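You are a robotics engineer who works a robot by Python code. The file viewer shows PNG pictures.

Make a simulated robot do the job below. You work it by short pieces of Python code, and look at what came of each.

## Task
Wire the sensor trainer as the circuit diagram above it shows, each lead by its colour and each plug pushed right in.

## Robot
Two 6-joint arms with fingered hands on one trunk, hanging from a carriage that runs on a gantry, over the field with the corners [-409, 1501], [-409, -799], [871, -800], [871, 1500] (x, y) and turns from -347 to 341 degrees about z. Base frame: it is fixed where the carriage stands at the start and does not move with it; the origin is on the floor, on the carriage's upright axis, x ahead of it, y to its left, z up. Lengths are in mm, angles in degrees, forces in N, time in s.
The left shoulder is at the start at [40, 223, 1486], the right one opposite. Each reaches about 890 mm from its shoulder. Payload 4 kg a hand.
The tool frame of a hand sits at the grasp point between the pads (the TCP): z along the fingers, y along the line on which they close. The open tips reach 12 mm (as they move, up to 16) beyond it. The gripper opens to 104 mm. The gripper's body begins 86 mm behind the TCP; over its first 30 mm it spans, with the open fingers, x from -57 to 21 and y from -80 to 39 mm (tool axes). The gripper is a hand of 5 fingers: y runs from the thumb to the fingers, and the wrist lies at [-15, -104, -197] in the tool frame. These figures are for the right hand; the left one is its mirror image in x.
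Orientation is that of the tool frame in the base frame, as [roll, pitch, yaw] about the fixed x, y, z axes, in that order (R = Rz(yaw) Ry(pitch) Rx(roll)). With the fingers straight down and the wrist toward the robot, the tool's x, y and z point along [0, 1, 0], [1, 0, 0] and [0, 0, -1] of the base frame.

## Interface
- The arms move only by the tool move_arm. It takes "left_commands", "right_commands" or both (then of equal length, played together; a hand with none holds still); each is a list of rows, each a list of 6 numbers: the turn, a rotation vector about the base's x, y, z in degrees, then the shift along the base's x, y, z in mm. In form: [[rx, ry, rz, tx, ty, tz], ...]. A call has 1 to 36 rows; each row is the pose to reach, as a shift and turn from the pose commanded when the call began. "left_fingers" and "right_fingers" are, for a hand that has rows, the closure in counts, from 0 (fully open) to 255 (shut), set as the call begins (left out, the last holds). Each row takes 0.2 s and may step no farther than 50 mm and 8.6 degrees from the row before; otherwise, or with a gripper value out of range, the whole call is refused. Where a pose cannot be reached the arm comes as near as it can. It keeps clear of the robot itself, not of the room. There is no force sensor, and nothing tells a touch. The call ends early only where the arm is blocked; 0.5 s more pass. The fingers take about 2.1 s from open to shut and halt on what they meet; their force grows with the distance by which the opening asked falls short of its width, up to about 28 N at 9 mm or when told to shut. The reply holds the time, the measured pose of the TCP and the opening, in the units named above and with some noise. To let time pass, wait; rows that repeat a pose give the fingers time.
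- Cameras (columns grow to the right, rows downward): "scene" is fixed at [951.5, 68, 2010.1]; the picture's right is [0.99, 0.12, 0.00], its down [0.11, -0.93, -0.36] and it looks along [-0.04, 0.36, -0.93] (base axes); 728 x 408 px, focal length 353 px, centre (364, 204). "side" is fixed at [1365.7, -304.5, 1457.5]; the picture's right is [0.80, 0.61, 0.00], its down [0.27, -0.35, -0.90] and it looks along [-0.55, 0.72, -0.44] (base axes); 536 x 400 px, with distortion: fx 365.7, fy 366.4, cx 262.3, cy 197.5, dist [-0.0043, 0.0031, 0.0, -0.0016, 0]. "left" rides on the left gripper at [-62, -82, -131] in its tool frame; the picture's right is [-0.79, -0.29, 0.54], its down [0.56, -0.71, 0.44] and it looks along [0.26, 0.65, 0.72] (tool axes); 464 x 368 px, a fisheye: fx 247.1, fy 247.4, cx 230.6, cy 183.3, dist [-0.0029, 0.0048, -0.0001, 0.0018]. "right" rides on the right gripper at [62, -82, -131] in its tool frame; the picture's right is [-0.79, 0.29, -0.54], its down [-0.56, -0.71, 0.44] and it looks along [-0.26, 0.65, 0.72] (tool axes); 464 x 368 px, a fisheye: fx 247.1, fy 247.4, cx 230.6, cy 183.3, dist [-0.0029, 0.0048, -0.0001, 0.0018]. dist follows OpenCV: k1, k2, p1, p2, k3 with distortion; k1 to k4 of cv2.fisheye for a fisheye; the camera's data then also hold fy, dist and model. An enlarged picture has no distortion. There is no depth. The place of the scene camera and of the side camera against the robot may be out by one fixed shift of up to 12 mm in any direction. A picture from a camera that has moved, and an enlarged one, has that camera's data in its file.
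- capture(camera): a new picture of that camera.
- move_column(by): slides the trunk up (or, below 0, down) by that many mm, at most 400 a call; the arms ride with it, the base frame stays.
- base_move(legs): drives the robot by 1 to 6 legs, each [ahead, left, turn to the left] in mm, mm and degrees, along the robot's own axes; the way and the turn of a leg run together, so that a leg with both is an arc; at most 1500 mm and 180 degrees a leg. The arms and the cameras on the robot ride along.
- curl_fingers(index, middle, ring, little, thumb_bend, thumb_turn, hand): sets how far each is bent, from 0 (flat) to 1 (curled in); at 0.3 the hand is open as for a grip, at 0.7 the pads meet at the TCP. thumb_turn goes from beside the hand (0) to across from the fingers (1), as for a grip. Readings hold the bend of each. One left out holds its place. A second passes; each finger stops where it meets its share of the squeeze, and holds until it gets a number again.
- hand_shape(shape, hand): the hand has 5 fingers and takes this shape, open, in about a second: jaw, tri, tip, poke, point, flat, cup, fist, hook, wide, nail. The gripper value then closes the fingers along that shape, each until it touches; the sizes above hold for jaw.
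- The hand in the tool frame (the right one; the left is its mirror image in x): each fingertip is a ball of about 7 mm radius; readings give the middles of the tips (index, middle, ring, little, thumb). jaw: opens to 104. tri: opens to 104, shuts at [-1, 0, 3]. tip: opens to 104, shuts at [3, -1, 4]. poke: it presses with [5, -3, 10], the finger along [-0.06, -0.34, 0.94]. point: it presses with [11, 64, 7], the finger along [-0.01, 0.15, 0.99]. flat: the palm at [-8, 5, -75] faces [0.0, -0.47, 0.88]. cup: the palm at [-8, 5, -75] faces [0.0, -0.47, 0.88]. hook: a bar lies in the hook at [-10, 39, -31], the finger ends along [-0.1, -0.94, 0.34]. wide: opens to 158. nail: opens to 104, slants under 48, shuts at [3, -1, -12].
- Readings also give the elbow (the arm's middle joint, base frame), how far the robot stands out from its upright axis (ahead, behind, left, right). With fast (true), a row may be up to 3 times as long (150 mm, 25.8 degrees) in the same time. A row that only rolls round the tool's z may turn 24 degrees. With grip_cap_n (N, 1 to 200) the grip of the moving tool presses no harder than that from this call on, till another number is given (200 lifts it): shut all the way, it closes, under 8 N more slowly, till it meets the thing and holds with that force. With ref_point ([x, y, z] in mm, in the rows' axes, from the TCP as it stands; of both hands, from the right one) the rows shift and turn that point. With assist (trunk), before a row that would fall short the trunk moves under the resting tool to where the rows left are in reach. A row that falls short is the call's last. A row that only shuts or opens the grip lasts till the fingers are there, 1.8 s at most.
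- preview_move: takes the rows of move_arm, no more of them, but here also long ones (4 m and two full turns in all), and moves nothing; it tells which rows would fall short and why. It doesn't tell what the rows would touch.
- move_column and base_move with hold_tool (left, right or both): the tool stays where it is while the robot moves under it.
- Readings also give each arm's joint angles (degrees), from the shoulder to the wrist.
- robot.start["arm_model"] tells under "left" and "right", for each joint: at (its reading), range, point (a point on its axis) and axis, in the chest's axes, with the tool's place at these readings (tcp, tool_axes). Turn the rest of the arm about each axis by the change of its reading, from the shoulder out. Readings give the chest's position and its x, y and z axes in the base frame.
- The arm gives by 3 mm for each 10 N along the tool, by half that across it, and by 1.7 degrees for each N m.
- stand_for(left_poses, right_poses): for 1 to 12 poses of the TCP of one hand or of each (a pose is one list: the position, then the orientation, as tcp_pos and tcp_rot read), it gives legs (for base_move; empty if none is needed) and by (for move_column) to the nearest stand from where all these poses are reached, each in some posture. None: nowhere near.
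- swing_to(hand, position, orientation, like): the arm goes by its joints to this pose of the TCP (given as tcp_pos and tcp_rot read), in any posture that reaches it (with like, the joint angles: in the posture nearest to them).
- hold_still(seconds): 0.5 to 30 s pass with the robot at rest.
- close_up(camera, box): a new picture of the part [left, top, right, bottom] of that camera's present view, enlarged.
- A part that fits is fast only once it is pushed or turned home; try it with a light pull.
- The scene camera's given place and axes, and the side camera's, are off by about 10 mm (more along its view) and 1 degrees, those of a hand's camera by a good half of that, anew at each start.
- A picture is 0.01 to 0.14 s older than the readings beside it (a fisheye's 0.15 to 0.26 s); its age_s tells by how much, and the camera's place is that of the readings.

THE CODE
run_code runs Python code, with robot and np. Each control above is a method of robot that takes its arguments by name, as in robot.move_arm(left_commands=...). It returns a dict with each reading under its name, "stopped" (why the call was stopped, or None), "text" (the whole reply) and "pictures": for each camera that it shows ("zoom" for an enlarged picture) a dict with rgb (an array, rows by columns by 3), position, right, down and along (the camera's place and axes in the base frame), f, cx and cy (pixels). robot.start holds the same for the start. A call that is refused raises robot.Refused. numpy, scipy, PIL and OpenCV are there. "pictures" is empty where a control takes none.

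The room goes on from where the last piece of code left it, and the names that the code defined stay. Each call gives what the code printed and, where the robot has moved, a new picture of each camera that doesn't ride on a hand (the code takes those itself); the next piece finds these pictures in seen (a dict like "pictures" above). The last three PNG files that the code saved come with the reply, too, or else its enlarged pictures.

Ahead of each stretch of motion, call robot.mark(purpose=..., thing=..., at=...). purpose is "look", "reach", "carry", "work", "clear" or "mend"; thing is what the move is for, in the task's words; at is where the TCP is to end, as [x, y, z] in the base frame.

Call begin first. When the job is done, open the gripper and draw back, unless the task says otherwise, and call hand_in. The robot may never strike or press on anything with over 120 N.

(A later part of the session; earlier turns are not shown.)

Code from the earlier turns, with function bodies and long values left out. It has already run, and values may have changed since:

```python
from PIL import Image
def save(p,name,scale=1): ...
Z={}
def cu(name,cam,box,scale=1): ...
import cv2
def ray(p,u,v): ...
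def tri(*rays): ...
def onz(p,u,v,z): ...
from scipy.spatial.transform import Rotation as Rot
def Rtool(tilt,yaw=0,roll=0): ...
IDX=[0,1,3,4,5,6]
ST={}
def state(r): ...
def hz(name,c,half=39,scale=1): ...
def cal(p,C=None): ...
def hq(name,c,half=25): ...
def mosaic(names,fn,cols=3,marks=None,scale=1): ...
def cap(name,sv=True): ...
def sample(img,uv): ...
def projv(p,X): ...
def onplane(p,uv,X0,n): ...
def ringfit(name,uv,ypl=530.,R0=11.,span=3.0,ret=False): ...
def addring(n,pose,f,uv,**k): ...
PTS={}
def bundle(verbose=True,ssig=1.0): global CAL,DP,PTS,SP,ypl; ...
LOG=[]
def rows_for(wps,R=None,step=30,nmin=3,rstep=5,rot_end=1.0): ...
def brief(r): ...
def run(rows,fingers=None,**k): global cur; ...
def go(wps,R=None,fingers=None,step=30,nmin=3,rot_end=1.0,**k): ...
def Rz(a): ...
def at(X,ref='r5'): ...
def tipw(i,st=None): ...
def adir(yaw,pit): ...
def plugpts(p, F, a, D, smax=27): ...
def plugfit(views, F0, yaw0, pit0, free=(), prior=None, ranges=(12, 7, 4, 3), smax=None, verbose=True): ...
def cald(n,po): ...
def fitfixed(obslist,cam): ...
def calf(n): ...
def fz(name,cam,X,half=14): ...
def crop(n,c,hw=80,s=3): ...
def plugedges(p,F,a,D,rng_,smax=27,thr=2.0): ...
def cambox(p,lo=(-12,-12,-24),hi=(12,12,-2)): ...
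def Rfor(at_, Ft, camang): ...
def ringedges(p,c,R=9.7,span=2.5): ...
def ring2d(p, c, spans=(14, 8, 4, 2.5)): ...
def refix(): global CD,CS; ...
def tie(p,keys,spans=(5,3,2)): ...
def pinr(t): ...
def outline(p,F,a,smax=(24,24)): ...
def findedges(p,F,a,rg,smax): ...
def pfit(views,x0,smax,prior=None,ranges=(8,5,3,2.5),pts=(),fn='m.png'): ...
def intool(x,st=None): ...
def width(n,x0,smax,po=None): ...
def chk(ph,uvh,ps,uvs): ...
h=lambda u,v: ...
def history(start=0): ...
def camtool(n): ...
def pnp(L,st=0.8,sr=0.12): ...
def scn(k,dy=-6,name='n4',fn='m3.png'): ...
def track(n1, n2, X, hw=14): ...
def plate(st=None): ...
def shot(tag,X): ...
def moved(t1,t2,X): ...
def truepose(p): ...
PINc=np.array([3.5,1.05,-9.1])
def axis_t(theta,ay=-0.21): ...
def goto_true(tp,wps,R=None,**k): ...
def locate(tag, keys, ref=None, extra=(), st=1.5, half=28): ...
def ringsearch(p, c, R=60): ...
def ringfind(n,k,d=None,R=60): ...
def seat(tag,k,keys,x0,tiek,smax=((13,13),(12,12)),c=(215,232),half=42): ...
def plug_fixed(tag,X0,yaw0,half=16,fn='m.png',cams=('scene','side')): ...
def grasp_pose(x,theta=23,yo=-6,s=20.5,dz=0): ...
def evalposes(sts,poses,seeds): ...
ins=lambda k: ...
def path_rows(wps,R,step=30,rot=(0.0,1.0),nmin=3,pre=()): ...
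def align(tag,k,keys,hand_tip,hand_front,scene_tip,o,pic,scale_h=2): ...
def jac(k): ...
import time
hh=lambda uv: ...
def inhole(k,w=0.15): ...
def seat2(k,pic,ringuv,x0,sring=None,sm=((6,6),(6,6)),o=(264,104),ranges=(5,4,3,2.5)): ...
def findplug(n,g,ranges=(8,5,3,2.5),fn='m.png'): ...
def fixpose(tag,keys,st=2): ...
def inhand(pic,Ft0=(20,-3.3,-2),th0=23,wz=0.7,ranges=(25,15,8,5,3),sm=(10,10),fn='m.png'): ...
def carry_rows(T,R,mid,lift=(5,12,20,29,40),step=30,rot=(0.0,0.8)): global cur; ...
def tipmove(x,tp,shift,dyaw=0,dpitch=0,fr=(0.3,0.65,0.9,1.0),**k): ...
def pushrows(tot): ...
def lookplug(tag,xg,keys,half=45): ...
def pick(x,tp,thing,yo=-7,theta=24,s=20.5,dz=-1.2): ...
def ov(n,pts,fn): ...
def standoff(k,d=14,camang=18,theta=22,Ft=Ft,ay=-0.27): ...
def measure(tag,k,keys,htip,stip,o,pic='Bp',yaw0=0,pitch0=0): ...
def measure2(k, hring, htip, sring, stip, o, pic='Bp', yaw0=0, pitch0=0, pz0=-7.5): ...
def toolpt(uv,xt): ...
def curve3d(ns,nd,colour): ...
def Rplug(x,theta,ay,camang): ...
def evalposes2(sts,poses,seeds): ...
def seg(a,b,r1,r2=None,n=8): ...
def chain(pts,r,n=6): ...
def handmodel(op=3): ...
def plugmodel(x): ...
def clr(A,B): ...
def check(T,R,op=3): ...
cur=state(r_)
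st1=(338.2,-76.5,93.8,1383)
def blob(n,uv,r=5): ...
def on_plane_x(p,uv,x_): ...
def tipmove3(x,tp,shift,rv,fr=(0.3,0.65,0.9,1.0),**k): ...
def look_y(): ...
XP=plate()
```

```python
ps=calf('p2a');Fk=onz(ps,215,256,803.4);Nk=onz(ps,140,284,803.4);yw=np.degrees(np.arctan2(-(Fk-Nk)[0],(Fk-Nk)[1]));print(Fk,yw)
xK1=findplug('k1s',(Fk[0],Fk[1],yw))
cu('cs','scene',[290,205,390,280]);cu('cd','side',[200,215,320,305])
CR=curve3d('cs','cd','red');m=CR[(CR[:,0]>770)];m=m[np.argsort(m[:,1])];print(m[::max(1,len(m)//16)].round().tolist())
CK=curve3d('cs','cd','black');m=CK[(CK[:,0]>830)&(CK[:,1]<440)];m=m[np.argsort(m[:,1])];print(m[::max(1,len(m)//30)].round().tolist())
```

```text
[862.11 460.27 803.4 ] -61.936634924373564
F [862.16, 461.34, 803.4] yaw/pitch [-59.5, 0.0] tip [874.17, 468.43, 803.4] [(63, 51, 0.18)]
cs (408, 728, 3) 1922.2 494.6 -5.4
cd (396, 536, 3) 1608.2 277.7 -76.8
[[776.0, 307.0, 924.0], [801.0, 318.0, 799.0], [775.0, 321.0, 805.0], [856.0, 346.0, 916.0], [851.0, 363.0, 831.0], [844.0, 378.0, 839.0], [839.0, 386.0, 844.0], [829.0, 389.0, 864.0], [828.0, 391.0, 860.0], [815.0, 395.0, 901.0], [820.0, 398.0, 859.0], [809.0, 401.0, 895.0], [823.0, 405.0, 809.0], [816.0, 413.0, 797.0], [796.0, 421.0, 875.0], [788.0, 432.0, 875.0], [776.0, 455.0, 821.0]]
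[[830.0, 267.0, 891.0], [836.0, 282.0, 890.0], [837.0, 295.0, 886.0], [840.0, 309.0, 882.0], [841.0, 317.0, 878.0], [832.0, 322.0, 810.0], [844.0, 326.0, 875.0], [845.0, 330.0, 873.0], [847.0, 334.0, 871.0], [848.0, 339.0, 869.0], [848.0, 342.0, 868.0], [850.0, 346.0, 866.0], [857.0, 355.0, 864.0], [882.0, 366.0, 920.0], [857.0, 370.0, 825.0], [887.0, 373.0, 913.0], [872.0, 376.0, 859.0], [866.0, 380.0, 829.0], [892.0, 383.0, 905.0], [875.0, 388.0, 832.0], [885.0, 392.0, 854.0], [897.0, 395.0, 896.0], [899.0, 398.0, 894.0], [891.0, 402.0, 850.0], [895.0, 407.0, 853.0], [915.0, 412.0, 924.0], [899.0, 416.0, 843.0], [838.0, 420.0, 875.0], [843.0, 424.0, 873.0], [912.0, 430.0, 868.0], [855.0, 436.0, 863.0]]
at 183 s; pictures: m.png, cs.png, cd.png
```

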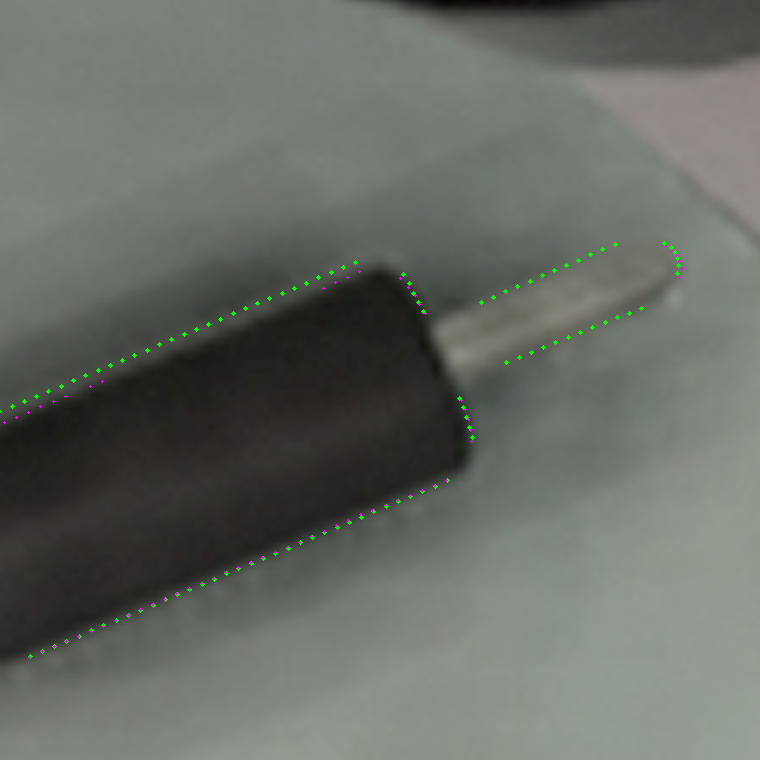

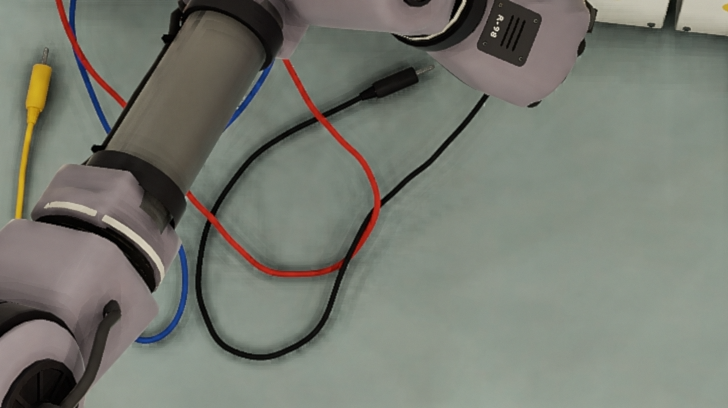

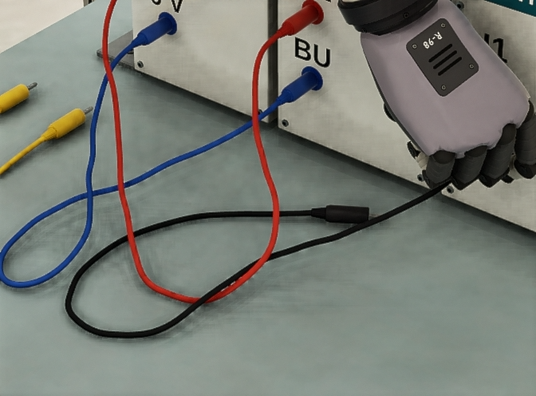

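```python
def fullmodel(op=8):
    H=handmodel(op)
    H['cam']=np.array([[70,-90,-144,18.]]);H['stalk']=seg((57,-88,-139),(28,-78,-129),9)
    H['ring']=np.vstack([H['ring']]);H['cuff']=np.array([[-12,-55,-145,37.]]);H['wrist']=np.array([[-15,-104,-197,52.]])
    H['thbase']=np.vstack([seg((5,-42,-55),(5,-32,-100),14,19)])
    H['back']=np.vstack([seg((8,22,-78),(-45,12,-82),13),seg((11.5,45,-36),(8,22,-78),9,11),seg((-10,31,-27.5),(-10,22,-78),9,10),seg((-49.5,18.4,-42.5),(-45,12,-82),9,10)])
    return H
def seated(k): return np.vstack([seg(PTS[k]-[0,5,0],PTS[k]-[0,26,0],6.4),seg(PTS[k]-[0,30,0],PTS[k]-[0,44,0],4,2.5)])
NOSE=seg((848,505,921),(848,499,921),11)
def clear(T,R,op=8,plugs=('24','0','BN','BU','I2'),soft={}):
    H={k:np.c_[T+v[:,:3]@R.T,v[:,3]] for k,v in fullmodel(op).items()};out={}
    def best(name,f):
        d={k:f(v) for k,v in H.items()};k=min(d,key=d.get);out[name]=(k,round(float(d[k]),1))
    best('panel',lambda v:(np.hypot((512.3-v[:,1]).clip(0),(v[:,2]-993.5).clip(0))-v[:,3]).min())
    best('table',lambda v:(v[:,2]-797-v[:,3]).min())
    best('nose',lambda v:clr(v,NOSE))
    for k in plugs: best(k,lambda v:clr(v,seated(k)))
    for k,C_ in soft.items(): best(k,lambda v:clr(v,C_))
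    return out
redL=chain([(776,470,914),(779,450,900),(788,432,878),(800,418,868),(820,398,857),(844,378,839),(853,362,829),(845,335,812),(815,318,801)],2.2)
blkL=chain([(924,470,858),(918,448,853),(899,416,843),(875,388,832),(857,370,825),(835,325,811)],2.2)
bluL=chain([(776,470,858),(770,445,848),(745,400,822),(700,350,803)],2.2)
print(clear(cur['p'],cur['R'],0,plugs=('BN','BU')))
def gpose(x,psi,theta,roll,s,dz=-1.2):
    R=Rtool(theta-1,yaw=psi,roll=roll).as_matrix();g=x[:3]-s*adir(x[3],0);g[2]=803.4+dz
    return g-R@PINc,R
print(PINc)
for psi in (-20,-26,-32,-38):
  for th_,ro in ((24,4),(24,8),(26,8),(22,12)):
    T,R=gpose(xK1,psi,th_,ro,17);c_=clear(T,R,8,plugs=('BN','BU','I2'),soft=dict(red=redL,blk=blkL,blu=bluL));print(psi,th_,ro,c_)
```

```text
{'panel': ('stalk', 3.5), 'table': ('index', 59.2), 'nose': ('thbase', 17.8), 'BN': ('thbase', 92.7), 'BU': ('thumb', 98.9)}
[ 3.5   1.05 -9.1 ]
-20 24 4 {'panel': ('cam', 6.1), 'table': ('index', 1.4), 'nose': ('cam', 53.8), 'BN': ('stalk', 9.0), 'BU': ('thbase', 18.6), 'I2': ('index', 46.0), 'red': ('back', -9.0), 'blk': ('back', 10.7), 'blu': ('thumb', 15.4)}
-20 24 8 {'panel': ('cam', 9.9), 'table': ('index', 0.2), 'nose': ('cam', 48.2), 'BN': ('stalk', 14.6), 'BU': ('thbase', 21.0), 'I2': ('index', 47.6), 'red': ('back', -9.4), 'blk': ('back', 9.0), 'blu': ('thumb', 17.6)}
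-20 26 8 {'panel': ('cam', 14.9), 'table': ('ring', -0.9), 'nose': ('cam', 50.8), 'BN': ('stalk', 16.4), 'BU': ('thbase', 21.4), 'I2': ('index', 48.4), 'red': ('back', -8.8), 'blk': ('back', 8.9), 'blu': ('thumb', 17.4)}
-20 22 12 {'panel': ('cam', 8.9), 'table': ('index', -1.1), 'nose': ('cam', 40.9), 'BN': ('stalk', 21.1), 'BU': ('thumb', 23.4), 'I2': ('back', 47.2), 'red': ('back', -8.6), 'blk': ('back', 7.6), 'blu': ('thumb', 20.6)}
-26 24 4 {'panel': ('cam', -1.3), 'table': ('index', 1.4), 'nose': ('cam', 49.5), 'BN': ('stalk', 4.1), 'BU': ('thbase', 16.3), 'I2': ('index', 50.1), 'red': ('back', -10.0), 'blk': ('back', 10.7), 'blu': ('thumb', 14.7)}
-26 24 8 {'panel': ('cam', 3.6), 'table': ('index', 0.2), 'nose': ('cam', 44.2), 'BN': ('stalk', 10.5), 'BU': ('thumb', 18.9), 'I2': ('back', 51.7), 'red': ('back', -10.4), 'blk': ('back', 9.1), 'blu': ('thumb', 16.6)}
-26 26 8 {'panel': ('cam', 8.3), 'table': ('ring', -0.9), 'nose': ('cam', 46.9), 'BN': ('stalk', 11.5), 'BU': ('thbase', 19.0), 'I2': ('index', 52.6), 'red': ('back', -12.0), 'blk': ('back', 8.8), 'blu': ('thumb', 16.2)}
-26 22 12 {'panel': ('cam', 3.9), 'table': ('index', -1.1), 'nose': ('cam', 37.4), 'BN': ('stalk', 18.5), 'BU': ('thumb', 20.9), 'I2': ('back', 51.4), 'red': ('back', -8.1), 'blk': ('back', 7.6), 'blu': ('thumb', 19.5)}
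-32 24 4 {'panel': ('cam', -8.2), 'table': ('index', 1.4), 'nose': ('cam', 45.2), 'BN': ('stalk', 2.0), 'BU': ('thbase', 14.5), 'I2': ('index', 54.5), 'red': ('palm', -11.1), 'blk': ('back', 10.0), 'blu': ('thbase', 14.6)}
-32 24 8 {'panel': ('cam', -2.3), 'table': ('index', 0.2), 'nose': ('cam', 40.4), 'BN': ('stalk', 8.2), 'BU': ('thumb', 17.0), 'I2': ('back', 55.9), 'red': ('back', -11.6), 'blk': ('back', 8.8), 'blu': ('thumb', 16.2)}
-32 26 8 {'panel': ('cam', 2.1), 'table': ('ring', -0.9), 'nose': ('cam', 43.0), 'BN': ('stalk', 7.8), 'BU': ('thumb', 17.1), 'I2': ('index', 57.0), 'red': ('back', -11.6), 'blk': ('back', 8.8), 'blu': ('thumb', 15.7)}
-32 22 12 {'panel': ('cam', -0.7), 'table': ('index', -1.1), 'nose': ('cam', 34.1), 'BN': ('stalk', 17.3), 'BU': ('thumb', 19.2), 'I2': ('back', 55.8), 'red': ('back', -9.9), 'blk': ('back', 7.6), 'blu': ('thumb', 19.0)}
-38 24 4 {'panel': ('cam', -14.6), 'table': ('index', 1.4), 'nose': ('cam', 40.6), 'BN': ('stalk', 1.2), 'BU': ('thbase', 13.5), 'I2': ('back', 59.0), 'red': ('palm', -14.2), 'blk': ('index', 9.5), 'blu': ('thbase', 14.2)}
-38 24 8 {'panel': ('cam', -7.7), 'table': ('index', 0.2), 'nose': ('cam', 36.5), 'BN': ('stalk', 8.0), 'BU': ('thumb', 16.3), 'I2': ('back', 60.2), 'red': ('back', -12.0), 'blk': ('back', 8.9), 'blu': ('thumb', 16.4)}
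-38 26 8 {'panel': ('cam', -3.6), 'table': ('ring', -0.9), 'nose': ('cam', 39.1), 'BN': ('stalk', 6.5), 'BU': ('thumb', 16.0), 'I2': ('back', 61.3), 'red': ('palm', -12.0), 'blk': ('back', 8.8), 'blu': ('thumb', 15.9)}
-38 22 12 {'panel': ('cam', -4.9), 'table': ('index', -1.1), 'nose': ('cam', 30.9), 'BN': ('cuff', 12.6), 'BU': ('thumb', 18.5), 'I2': ('back', 60.2), 'red': ('back', -11.0), 'blk': ('back', 7.7), 'blu': ('thumb', 18.9)}
at 183 s; pictures: none, as the robot has not moved
```

```python
tpS=truepose(cald('b0','S')) if False else None
Xh,e=tri(ray(calf('ca'),325,132),ray(calf('cb'),261,132));st_=ST['ca'];print(Xh,e,st_['R'].T@(Xh-np.array([922.6,468.2,854.0])))
soft=dict(red=redL,blk=blkL,blu=bluL)
for psi,th_,ro in ((-28,27,4),(-31,28,4),(-33,29,3),(-33,30,2),(-35,30,4)):
    T,R=gpose(xK1,psi,th_,ro,15);print(psi,th_,ro,T.round(1),clear(T,R,11,plugs=('BN','BU'),soft=soft))
T,R=gpose(xK1,-29,29,3,15,20)
c0=cur['p']
rows=path_rows([c0+[0,-9,17],c0+[-7,-29,21],c0+[-34,-42,2],T+[14,0,9],T],R,step=20,rot=(0.2,0.95))
def along(rows,op=8,**k):
    for r_ in rows:
        T_=cur['p']+r_[3:];R_=Rot.from_rotvec(r_[:3],degrees=True).as_matrix()@cur['R'];c_=clear(T_,R_,op,**k);print(T_.round(),{a:b for a,b in c_.items() if b[1]<14})
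along(rows,11,plugs=('BN','BU','I2'),soft=dict(soft,k1=plugmodel(xK1)[0]))
print(robot.preview_move(right_commands=rows)['text'][:60]);Q,mg=evalposes2([st1],[(T,R),(T-[0,0,21],R)],[cur['q'][IDX]]);print(mg,Q.round())
```

```text
[ 859.42  490.49 1027.36] [0.11438914278233367, 0.11438914278206881] [  65.1   -90.55 -148.68]
-28 27 4 [848.1 455.3 792.6] {'panel': ('cam', 2.3), 'table': ('ring', 0.2), 'nose': ('cam', 50.2), 'BN': ('stalk', 4.1), 'BU': ('thbase', 16.7), 'red': ('palm', -11.4), 'blk': ('back', 9.6), 'blu': ('thumb', 14.5)}
-31 28 4 [848.3 455.5 792.6] {'panel': ('cam', 0.9), 'table': ('ring', -0.5), 'nose': ('cam', 49.5), 'BN': ('stalk', 2.6), 'BU': ('thbase', 15.7), 'red': ('palm', -13.0), 'blk': ('index', 9.0), 'blu': ('thumb', 14.3)}
-33 29 3 [848.6 455.6 792.6] {'panel': ('cam', -0.8), 'table': ('ring', -0.8), 'nose': ('cam', 50.7), 'BN': ('stalk', 1.3), 'BU': ('thbase', 14.3), 'red': ('palm', -15.0), 'blk': ('index', 7.8), 'blu': ('thbase', 13.5)}
-33 30 2 [848.8 455.6 792.6] {'panel': ('cam', -0.1), 'table': ('ring', -1.0), 'nose': ('cam', 53.3), 'BN': ('stalk', 2.1), 'BU': ('thbase', 13.4), 'red': ('palm', -15.3), 'blk': ('index', 7.2), 'blu': ('thbase', 12.2)}
-35 30 4 [848.6 455.8 792.6] {'panel': ('cam', 0.4), 'table': ('ring', -1.9), 'nose': ('cam', 49.4), 'BN': ('stalk', 1.4), 'BU': ('thbase', 14.3), 'red': ('palm', -15.5), 'blk': ('index', 7.8), 'blu': ('thbase', 13.7)}
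[921. 492. 861.] {'panel': ('thumb', 9.5), 'I2': ('index', 9.9)}
[921. 484. 869.] {}
[915. 468. 873.] {}
[903. 458. 867.] {'blk': ('index', 13.8)}
[887. 453. 854.] {'blk': ('index', 5.2)}
[876. 454. 840.] {'panel': ('cam', 9.7), 'blk': ('index', -3.1)}
[866. 455. 826.] {'panel': ('cam', 4.6), 'red': ('lit', 2.6), 'blk': ('index', -4.9)}
[856. 456. 818.] {'panel': ('cam', 4.4), 'red': ('lit', -7.7), 'blk': ('index', -3.6)}
[848. 456. 814.] {'panel': ('cam', 4.4), 'BU': ('thumb', 11.1), 'red': ('back', -5.9), 'blk': ('index', 0.4), 'blu': ('thumb', 11.3)}
every row is in reach
right fingertips at the last pose, as 
[[23.63 20.43]] [[[ 19.  14.  50. -32. -68. 140.]
  [ 21.  14.  43. -34. -64. 144.]]]
at 183 s; pictures: scene, side
```

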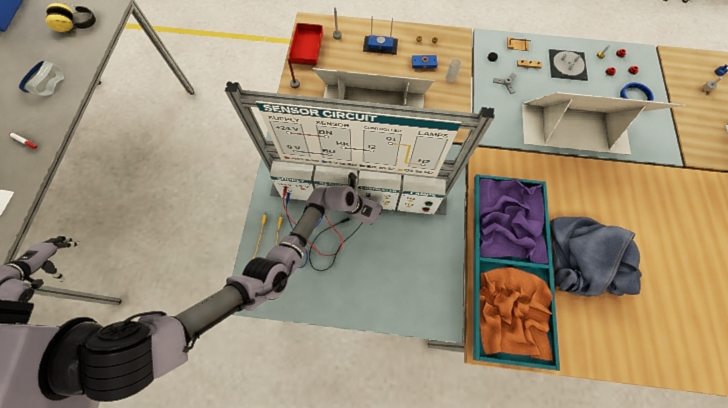

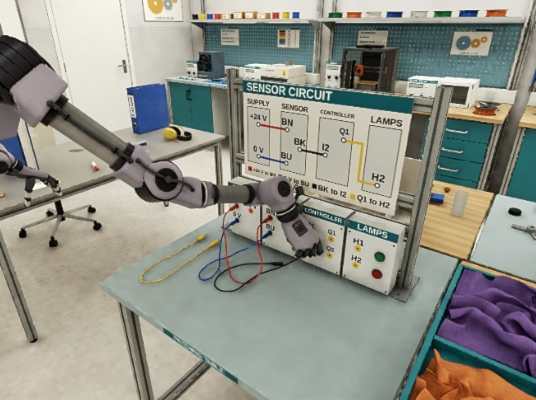

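```python
fz('wa','scene',cur['p']+cur['R']@[-12,-60,-150],20);fz('wb','side',cur['p']+cur['R']@[-12,-60,-150],36)
tpI=dict(p=cur['p']+[0.8,0.8,-0.5],R=cur['R'])
def drawmodel(n,tp_,H,fn):
    im=(255*(Z[n]['rgb']/255.)**0.7).astype(np.uint8).copy();p=calf(n)
    for k in ('cam','stalk','cuff','wrist','palm','thbase'):
        for v in H[k][::max(1,len(H[k])//4)]:
            X=tp_['p']+tp_['R']@v[:3];q=projv(p,X);cv2.circle(im,(int(q[0]),int(q[1])),int(v[3]*p['f']/((X-p['position'])@p['along'])),(0,255,0),1)
    Image.fromarray(im).resize((im.shape[1]*3//2,im.shape[0]*3//2)).save(fn)
_fm=fullmodel
def fullmodel(op=8):
    H=_fm(op);H['cam']=np.array([[65,-90.5,-148.7,16.],[66,-82,-136,8]]);H['stalk']=chain([(57,-88.3,-139),(41,-82.8,-131),(25,-77.5,-127)],7.3);return H
drawmodel('wa',tpI,fullmodel(0),'m.png');drawmodel('wb',tpI,fullmodel(0),'m2.png')
```

```text
at 183 s; pictures: m.png, m2.png
```

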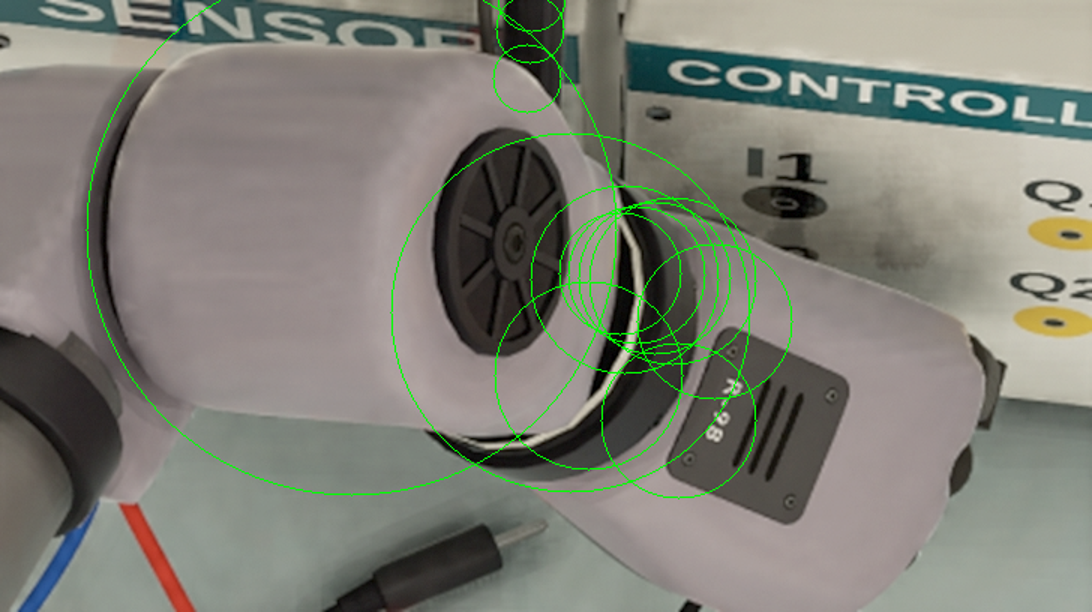

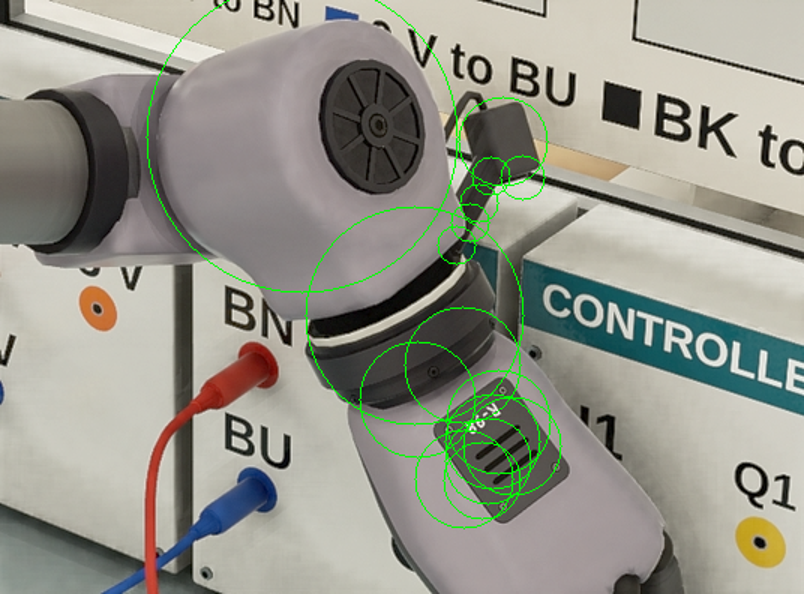

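```python
_fm2=fullmodel
def fullmodel(op=8):
    H=_fm2(op);ax=np.array([0,-0.62,-0.78]);u=np.array([1.,0,0]);v=np.cross(ax,u)
    H['cuff']=np.array([np.r_[np.array([-14,-58,-138])+26*(np.cos(t)*u+np.sin(t)*v),10] for t in np.radians(np.arange(0,360,15))]);return H
for psi,th_,ro in ((-30,27,4),(-33,27,6),(-33,28,4),(-35,28,6),(-36,29,4),(-36,27,8)):
    T,R=gpose(xK1,psi,th_,ro,16);print(psi,th_,ro,T.round(1),clear(T,R,11,plugs=('BN','BU'),soft=soft))
T,R=gpose(xK1,-33,28,5,16,22)
rows=path_rows([c0+[0,-9,17],c0+[-8,-29,22],c0+[-36,-42,5],T+[11,0,13],T],R,step=20,rot=(0.2,0.95))
along(rows,11,plugs=('BN','BU','I2'),soft=dict(soft,k1=plugmodel(xK1)[0]))
print(robot.preview_move(right_commands=rows)['text'][:60])
```

```text
-30 27 4 [847.3 454.8 792.6] {'panel': ('cam', 7.9), 'table': ('ring', 0.2), 'nose': ('cam', 50.1), 'BN': ('stalk', 3.6), 'BU': ('thbase', 15.5), 'red': ('palm', -12.0), 'blk': ('index', 9.4), 'blu': ('thumb', 13.6)}
-33 27 6 [847.1 455.  792.6] {'panel': ('cam', 7.1), 'table': ('ring', -0.7), 'nose': ('cam', 45.5), 'BN': ('stalk', 3.6), 'BU': ('thumb', 15.4), 'red': ('back', -13.3), 'blk': ('back', 9.3), 'blu': ('thumb', 14.2)}
-33 28 4 [847.5 455.  792.6] {'panel': ('cam', 6.3), 'table': ('ring', -0.5), 'nose': ('cam', 49.4), 'BN': ('stalk', 2.1), 'BU': ('thbase', 14.5), 'red': ('palm', -13.7), 'blk': ('index', 8.3), 'blu': ('thumb', 13.6)}
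-35 28 6 [847.3 455.2 792.7] {'panel': ('cam', 7.0), 'table': ('ring', -1.4), 'nose': ('cam', 45.6), 'BN': ('stalk', 2.7), 'BU': ('thumb', 15.0), 'red': ('palm', -13.2), 'blk': ('index', 9.0), 'blu': ('thumb', 14.2)}
-36 29 4 [847.7 455.2 792.6] {'panel': ('cam', 4.7), 'table': ('ring', -1.2), 'nose': ('cam', 48.7), 'BN': ('stalk', 0.8), 'BU': ('thbase', 13.5), 'red': ('palm', -15.5), 'blk': ('index', 7.7), 'blu': ('thbase', 13.2)}
-36 27 8 [846.9 455.3 792.7] {'panel': ('cam', 7.1), 'table': ('ring', -1.6), 'nose': ('cam', 41.4), 'BN': ('stalk', 5.3), 'BU': ('thumb', 15.4), 'red': ('back', -13.7), 'blk': ('back', 8.4), 'blu': ('thumb', 15.1)}
[921. 492. 861.] {'panel': ('thumb', 9.6), 'I2': ('index', 9.8)}
[921. 485. 870.] {}
[914. 468. 874.] {}
[902. 458. 869.] {}
[886. 453. 857.] {'blk': ('index', 8.5)}
[873. 454. 845.] {'blk': ('index', 2.8)}
[861. 455. 832.] {'panel': ('cam', 10.6), 'red': ('lit', 0.3), 'blk': ('index', 0.9)}
[853. 455. 822.] {'panel': ('cam', 8.1), 'red': ('back', -8.7), 'blk': ('index', 0.2)}
[847. 455. 816.] {'panel': ('cam', 7.8), 'BU': ('thumb', 11.1), 'red': ('back', -4.7), 'blk': ('index', 0.4), 'blu': ('thumb', 11.9)}
every row is in reach
right fingertips at the last pose, as
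at 183 s; pictures: scene, side
```

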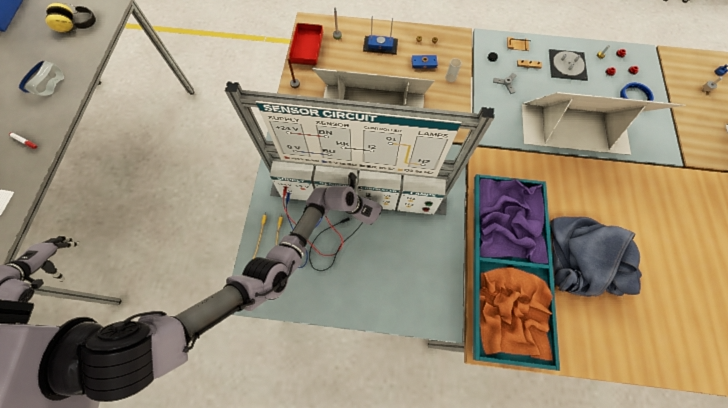

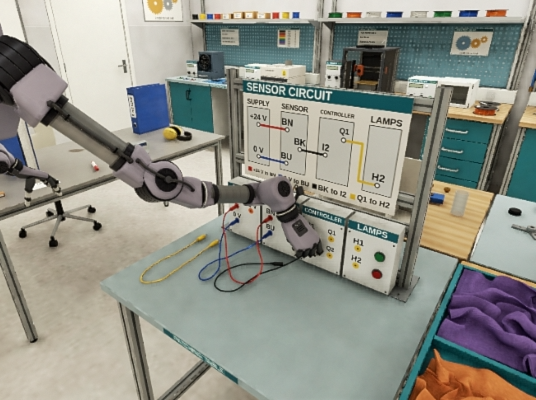

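```python
robot.mark(purpose='clear',thing='black plug in socket I2',at=[float(v) for v in cur['p']+[0,-12,17]])
run([[0]*6],fingers=195,grip_cap_n=5)
c0=cur['p'];T,R=gpose(xK1,-33,27.5,6,16,23);T=T+[-0.5,-3,1.5]
rows=path_rows([c0+[0,-8,17],c0+[-8,-27,23],c0+[-36,-42,7],T+[11,0,13],T],R,step=20,rot=(0.2,0.95))
along(rows,11,plugs=('BN','BU','I2'),soft=dict(soft,k1=plugmodel(xK1)[0]))
robot.mark(purpose='reach',thing='second black plug',at=[float(v) for v in T])
run(rows)
time.sleep(0.4)
cap('c0');cu('cs','scene',[290,185,390,260]);cu('cd','side',[220,200,330,290])
```

```text
t 184.3 p [921.7 494.1 852. ] rot [-167.9, -16.1, 75.0] w 23.3 tips [  7.5  18.2 -11.3] [ -0.1 -19.5 -13.6] q [ 30.  26.   0.  40.  -5. -61. 103.] chest z 1385.3 stopped None
  ! right joints allow a turn about the tool's z of: [10.0, -70.0]
[922. 491. 862.] {'panel': ('thumb', 10.3), 'I2': ('index', 10.6)}
[921. 484. 870.] {}
[915. 468. 875.] {}
[902. 458. 870.] {}
[886. 452. 859.] {'blk': ('index', 10.1)}
[872. 452. 847.] {'blk': ('index', 4.6)}
[861. 452. 835.] {'red': ('lit', -0.4), 'blk': ('index', 2.0)}
[852. 452. 825.] {'panel': ('cam', 11.6), 'red': ('back', -9.9), 'blk': ('index', 1.5)}
[847. 452. 818.] {'panel': ('cam', 11.3), 'BU': ('thumb', 12.3), 'red': ('back', -3.8), 'blk': ('index', 0.4), 'blu': ('thumb', 13.2)}
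t 186.5 p [843.9 450.7 817.9] rot [-173.5, -26.5, 54.0] w 23.7 tips [  7.5  18.2 -11.3] [ -0.1 -19.5 -13.6] q [ 19.  15.   0.  53. -27. -72. 141.] chest z 1385.4 stopped None
  ! right joints allow a turn about the tool's z of: [50.0, -100.0]
cs (408, 728, 3) 1922.2 494.6 103.4
cd (396, 536, 3) 1608.2 211.8 -10.9
at 187 s; pictures: scene, side, c0.png, cs.png, cd.png
```

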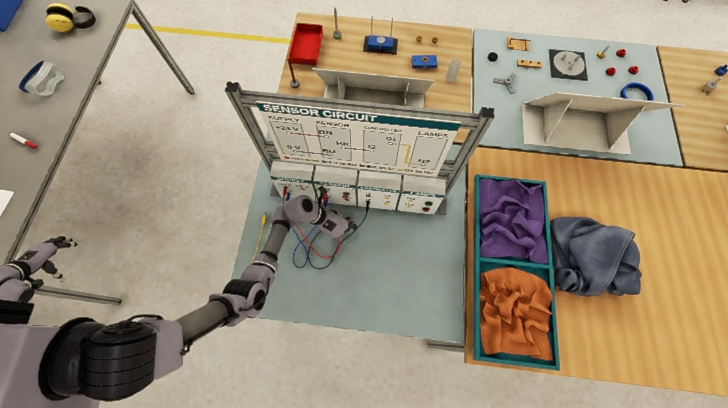

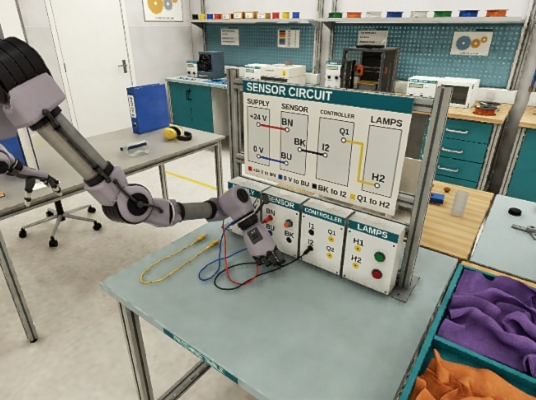

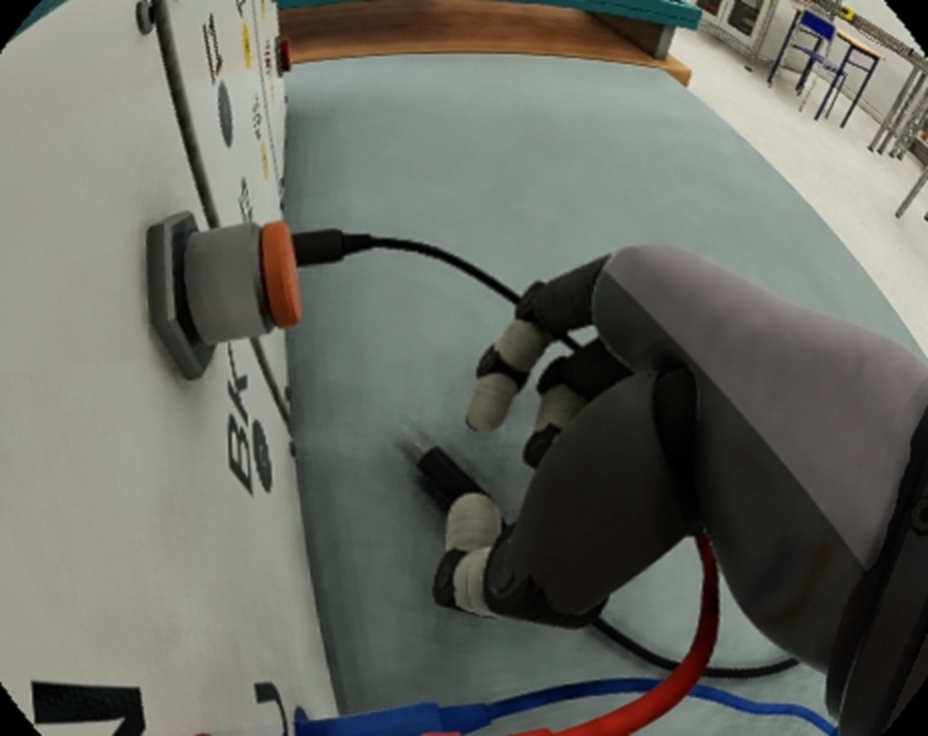

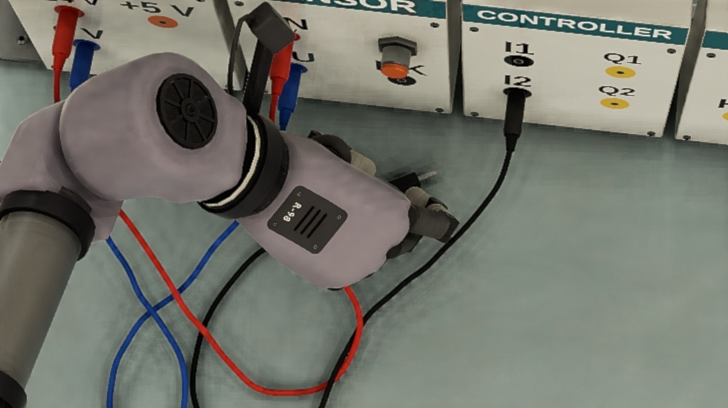

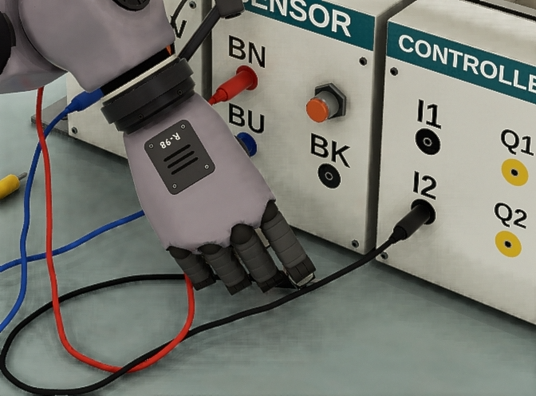

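```python
def flush(k,fn='m3.png'):
    fz('fl1','scene',PTS[k]-[0,15,0],14);fz('fl2','side',PTS[k]-[0,15,0],14);ims=[]
    for n in ('fl1','fl2'):
        p=calf(n);c=projv(p,PTS[k]-[0,15,0]);s_=4.0 if n=='fl1' else 3.6;off=350-c*s_
        im=cv2.warpAffine(np.ascontiguousarray(p['rgb']).astype(np.uint8),np.array([[s_,0,off[0]],[0,s_,off[1]]]),(700,700),flags=cv2.INTER_CUBIC);im=(255*(im/255.)**0.55).astype(np.uint8)
        for r_,y_ in ((9.7,0),(6.2,-30.0)):
            for t in np.radians(np.arange(0,360,12)):
                q=projv(p,PTS[k]+[r_*np.cos(t),y_,r_*np.sin(t)])*s_+off;cv2.circle(im,(int(q[0]),int(q[1])),1,(0,255,0),-1)
        ims.append(im)
    mosaic(ims,fn,cols=2)
flush('I2')
x,tp=lookplug('c1',xK1,['BK','I1'])
xs=findplug('k1s',(xK1[0],xK1[1],xK1[3]),fn='m4.png') if False else None
```

```text
ring c1BK BK [6.7, -24.8] scale -0.017 med 0.58 61 q 40.0
 ring c1I1 I1 [3.1, -21.3] scale -0.008 med 0.62 61 q 40.0
pnp [-0.55, 1.86, 0.22] [-0.05, -0.0, 0.06] res [-0.2, 0.1, 0.3, -0.0, -0.3, 0.9, 0.1, -0.4, -0.0, 0.5]
F [863.21, 463.53, 803.4] yaw/pitch [-60.5, -0.0] tip [875.35, 470.39, 803.4] [(50, 46, 0.19)]
true [845.09 452.47 817.94] reading [843.9 450.7 817.9] scene fit [862.16 461.34 803.4  -59.46   0.  ]
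at 187 s; pictures: m3.png, c1r.png, m.png
```

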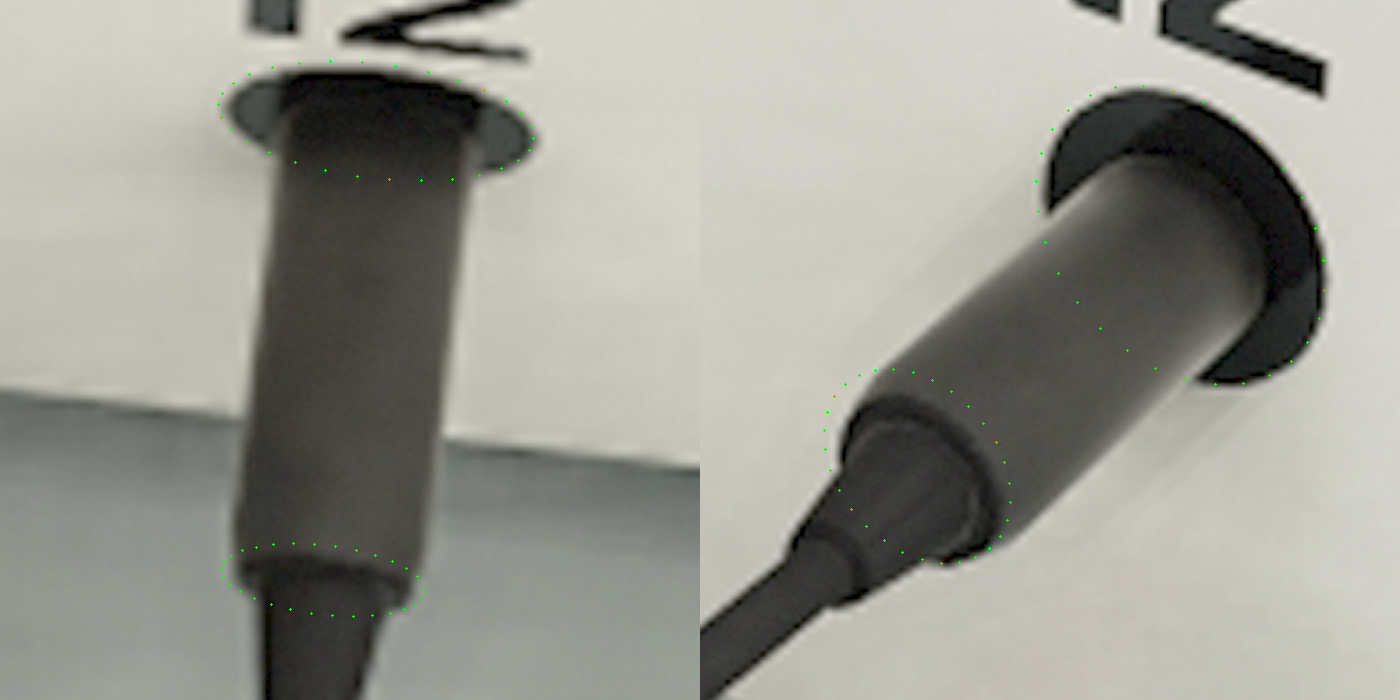

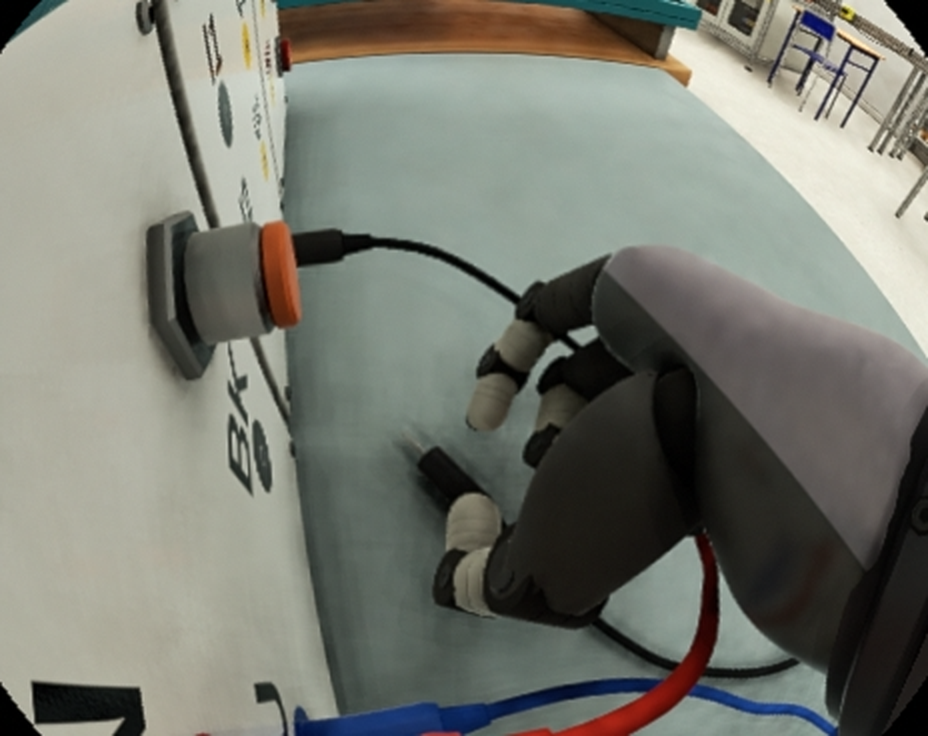

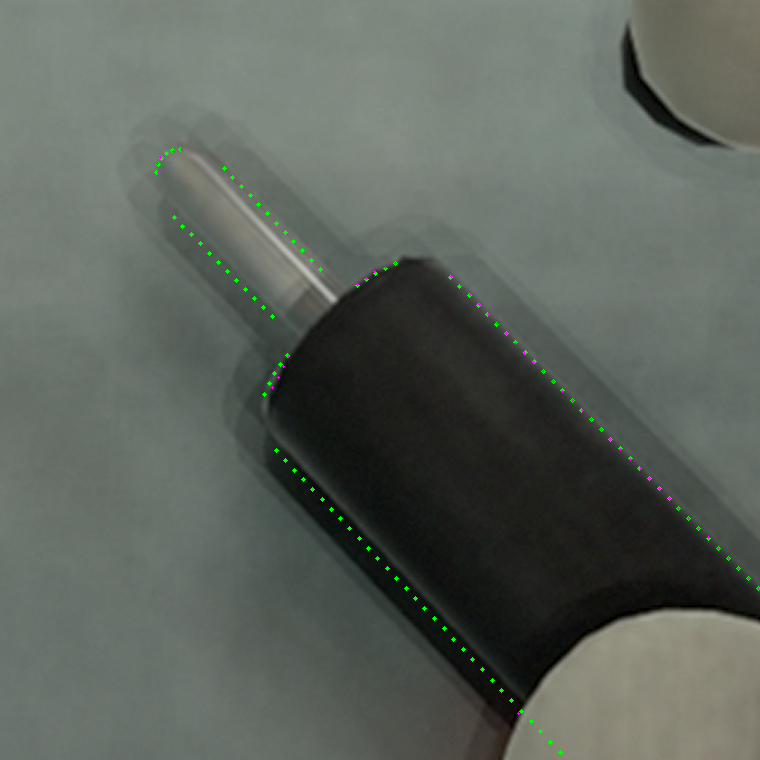

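```python
def tipsrel(x,T,R,tips=((7.5,18.2,-11.3),(-0.1,-19.5,-13.6))):
    a=adir(x[3],0);l=np.array([-a[1],a[0],0]);return [(round(float(-(T+R@np.array(t)-x[:3])@a),1),round(float((T+R@np.array(t)-x[:3])@l),1),round(float((T+R@np.array(t))[2]),1)) for t in tips]
for psi,th_,ro,s_ in ((-33,27.5,6,16),(-35,27.5,7,16.5),(-36,27.5,8,17)):
    T,R=gpose(x,psi,th_,ro,s_,-0.8);print(psi,T.round(1),tipsrel(x,T,R),tipsrel(x,T,R,((7.1,8.6,-12),(0.7,-13.8,-13.6))),clear(T,R,9,plugs=('BN','BU')))
print(tipsrel(x,tp['p'],tp['R']),clear(tp['p'],tp['R'],9,plugs=('BN','BU')))
print([(r_[1]['w'],r_[1]['tips'][0].tolist(),r_[1]['tips'][4].tolist()) for r_ in LOG if r_[1]['w']>24][-8:])
```

```text
-33 [848.1 457.5 793.1] [(5.6, -14.3, 804.5), (30.0, 15.5, 807.2)] [(10.6, -6.2, 806.0), (26.7, 10.8, 806.9)] {'panel': ('cam', 5.8), 'table': ('ring', -0.6), 'nose': ('cam', 45.3), 'BN': ('stalk', 2.9), 'BU': ('thbase', 15.9)}
-35 [847.6 457.4 793.1] [(6.6, -14.7, 804.2), (29.9, 15.9, 807.5)] [(11.3, -6.4, 805.9), (26.8, 11.1, 807.2)] {'panel': ('cam', 5.4), 'table': ('ring', -1.1), 'nose': ('cam', 43.3), 'BN': ('stalk', 3.6), 'BU': ('thumb', 15.7)}
-36 [847.  457.3 793.1] [(7.4, -14.9, 803.9), (30.1, 16.0, 807.9)] [(11.9, -6.5, 805.7), (27.0, 11.2, 807.4)] {'panel': ('cam', 6.2), 'table': ('ring', -1.5), 'nose': ('cam', 42.0), 'BN': ('stalk', 4.9), 'BU': ('thumb', 15.6)}
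[(10.7, -17.2, 829.4), (35.1, 12.5, 832.0)] {'panel': ('cam', 11.3), 'table': ('ring', 24.2), 'nose': ('thbase', 49.0), 'BN': ('thbase', 23.7), 'BU': ('thumb', 12.1)}
[(33.0, [6.8, 21.8, 4.2], [-0.3, -24.3, 3.3]), (32.3, [6.5, 21.6, 4.4], [0.1, -24.3, 3.3]), (24.1, [7.3, 17.1, -12.1], [1.2, -18.8, -13.5])]
at 187 s; pictures: none, as the robot has not moved
```

```python
T,R=gpose(x,-35,27.5,7,15.2,-0.6);T=T+0.5*np.array([0.49,-0.87,0])
print(tipsrel(x,T,R))
robot.mark(purpose='reach',thing='second black plug',at=[float(v) for v in T])
off=cur['p']-tp['p']
rows=rows_for([T+off+[-0.5,-0.5,16],T+off+[0,0,7],T+off],R@tp['R'].T@cur['R'],step=7,rot_end=0.4)
run(rows,fingers=184)
time.sleep(0.4)
hq('Yp',(222,228),45);save(Z['Yp'],'m2.png',2);cu('cs','scene',[290,185,390,260]);cu('cd','side',[230,200,310,280])
```

```text
[(5.3, -15.2, 804.4), (28.6, 15.4, 807.7)]
t 188.0 p [850.7 455.  796.7] rot [-172.2, -26.2, 51.4] w 27.7 tips [  8.1  21.2 -11.9] [ -0.3 -22.2 -12. ] q [ 23.  15.   0.  41. -28. -67. 145.] chest z 1384.0 stopped None
  ! right joints allow a turn about the tool's z of: [50.0, -90.0]
cs (408, 728, 3) 1922.2 494.6 103.4
cd (396, 536, 3) 1810.2 229.6 -12.3
at 188 s; pictures: scene, side, m2.png, cs.png, cd.png
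```

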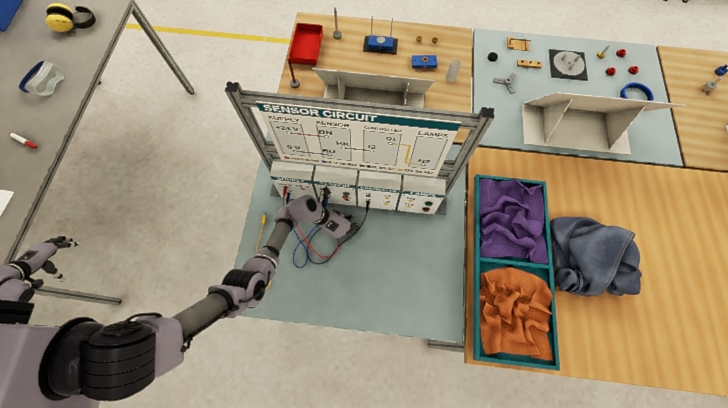

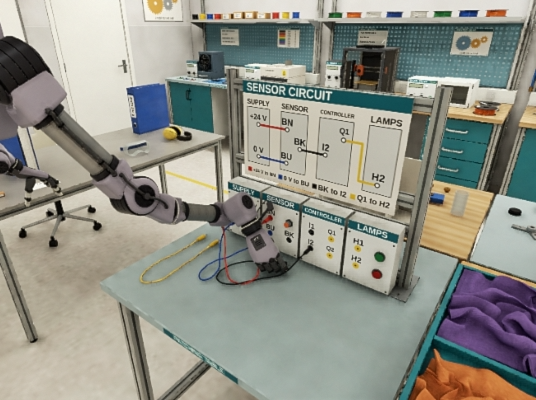

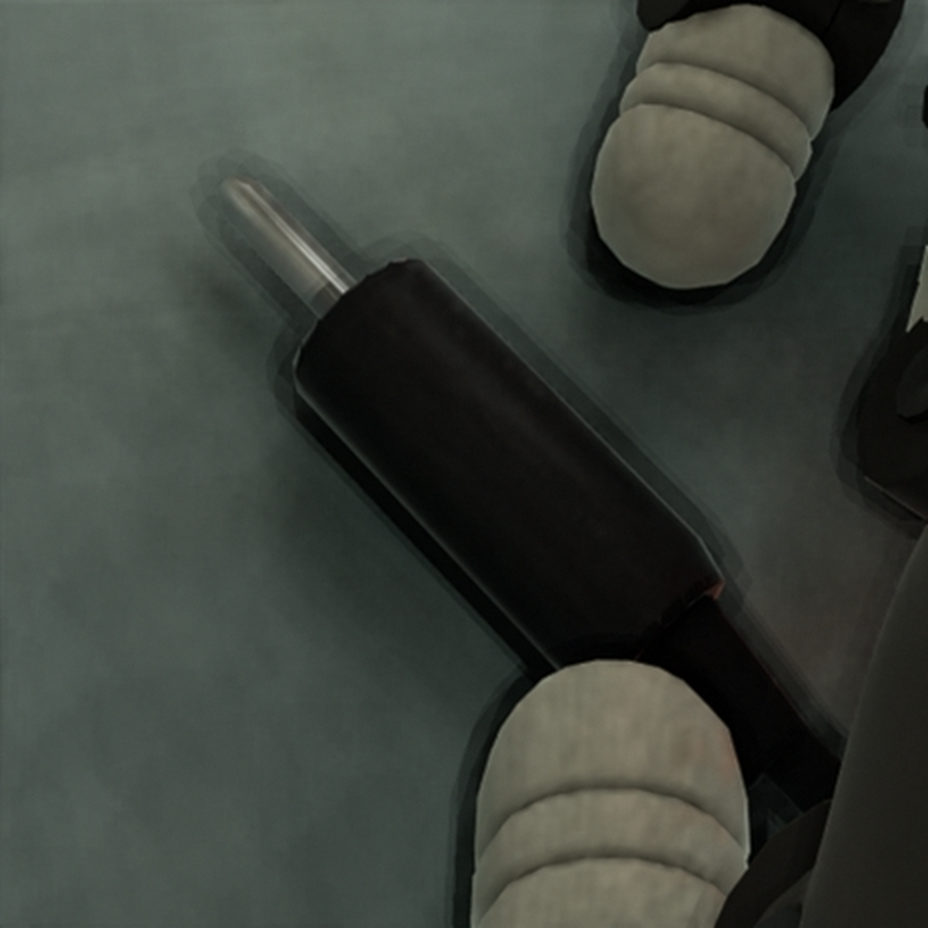

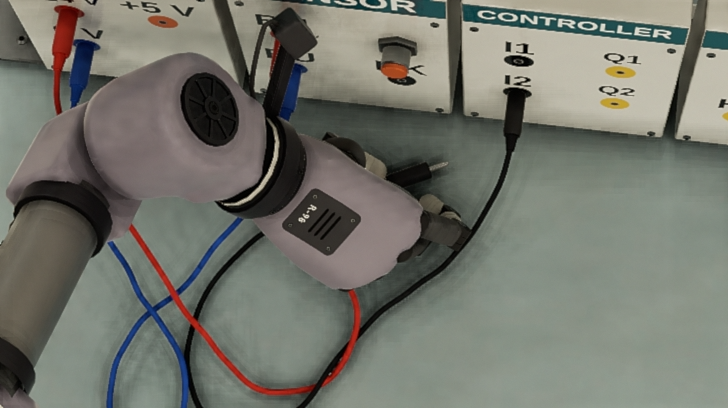

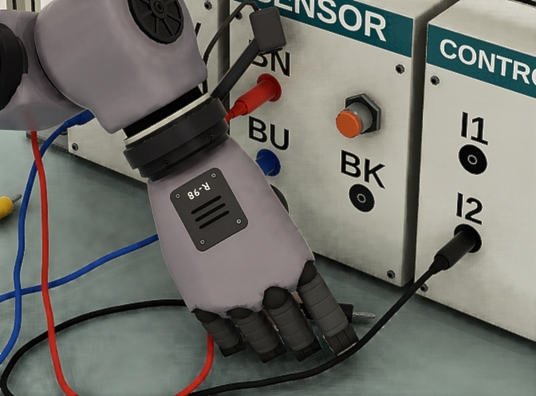

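```python
xs=findplug('k1s',(866,467,-61),fn='m4.png')
x2,tp2=lookplug('c2',xs,['BK','I1'])
print(tipsrel(x2,tp2['p'],tp2['R'],(cur['tips'][0],cur['tips'][4])),clear(tp2['p'],tp2['R'],11,plugs=('BN','BU')))
print(Rot.from_matrix(tp2['R']@R.T).as_rotvec(degrees=True),tp2['p']-T,cur['tips'])
```

```text
F [866.36, 466.5, 803.4] yaw/pitch [-65.4, -0.0] tip [879.04, 472.3, 803.4] [(24, 18, 0.43)]
 ring c2BK BK [40.5, -1.2] scale -0.017 med 0.62 32 q 25.0
 ring c2I1 I1 [28.0, 6.0] scale -0.049 med 0.98 30 q 36.0
pnp [-2.18, -0.03, -0.65] [0.02, -0.01, -0.04] res [0.1, -0.0, -0.2, 0.0, -1.1, -0.0, -0.3, 0.2, -0.1, -0.4]
F [863.57, 468.32, 803.4] yaw/pitch [-63.9, 0.0] tip [876.09, 474.47, 803.4] [(61, 31, 0.9)]
true [851.1  458.33 795.19] reading [850.7 455.  796.7] scene fit [866.36 466.5  803.4  -65.43  -0.  ]
[(2.8, -22.4, 806.8), (30.5, 12.0, 808.4)] {'panel': ('cam', 3.9), 'table': ('ring', 1.2), 'nose': ('cam', 41.2), 'BN': ('stalk', 6.0), 'BU': ('thumb', 16.9)}
[-0.24  0.04  0.09] [2.17 0.69 1.9 ] [[  8.1  21.2 -11.9]
 [-10.   -3.  -47.9]
 [-26.4  -7.  -54.3]
 [-41.2  -9.7 -62.1]
 [ -0.3 -22.2 -12. ]]
at 188 s; pictures: m4.png, c2r.png, m.png
```

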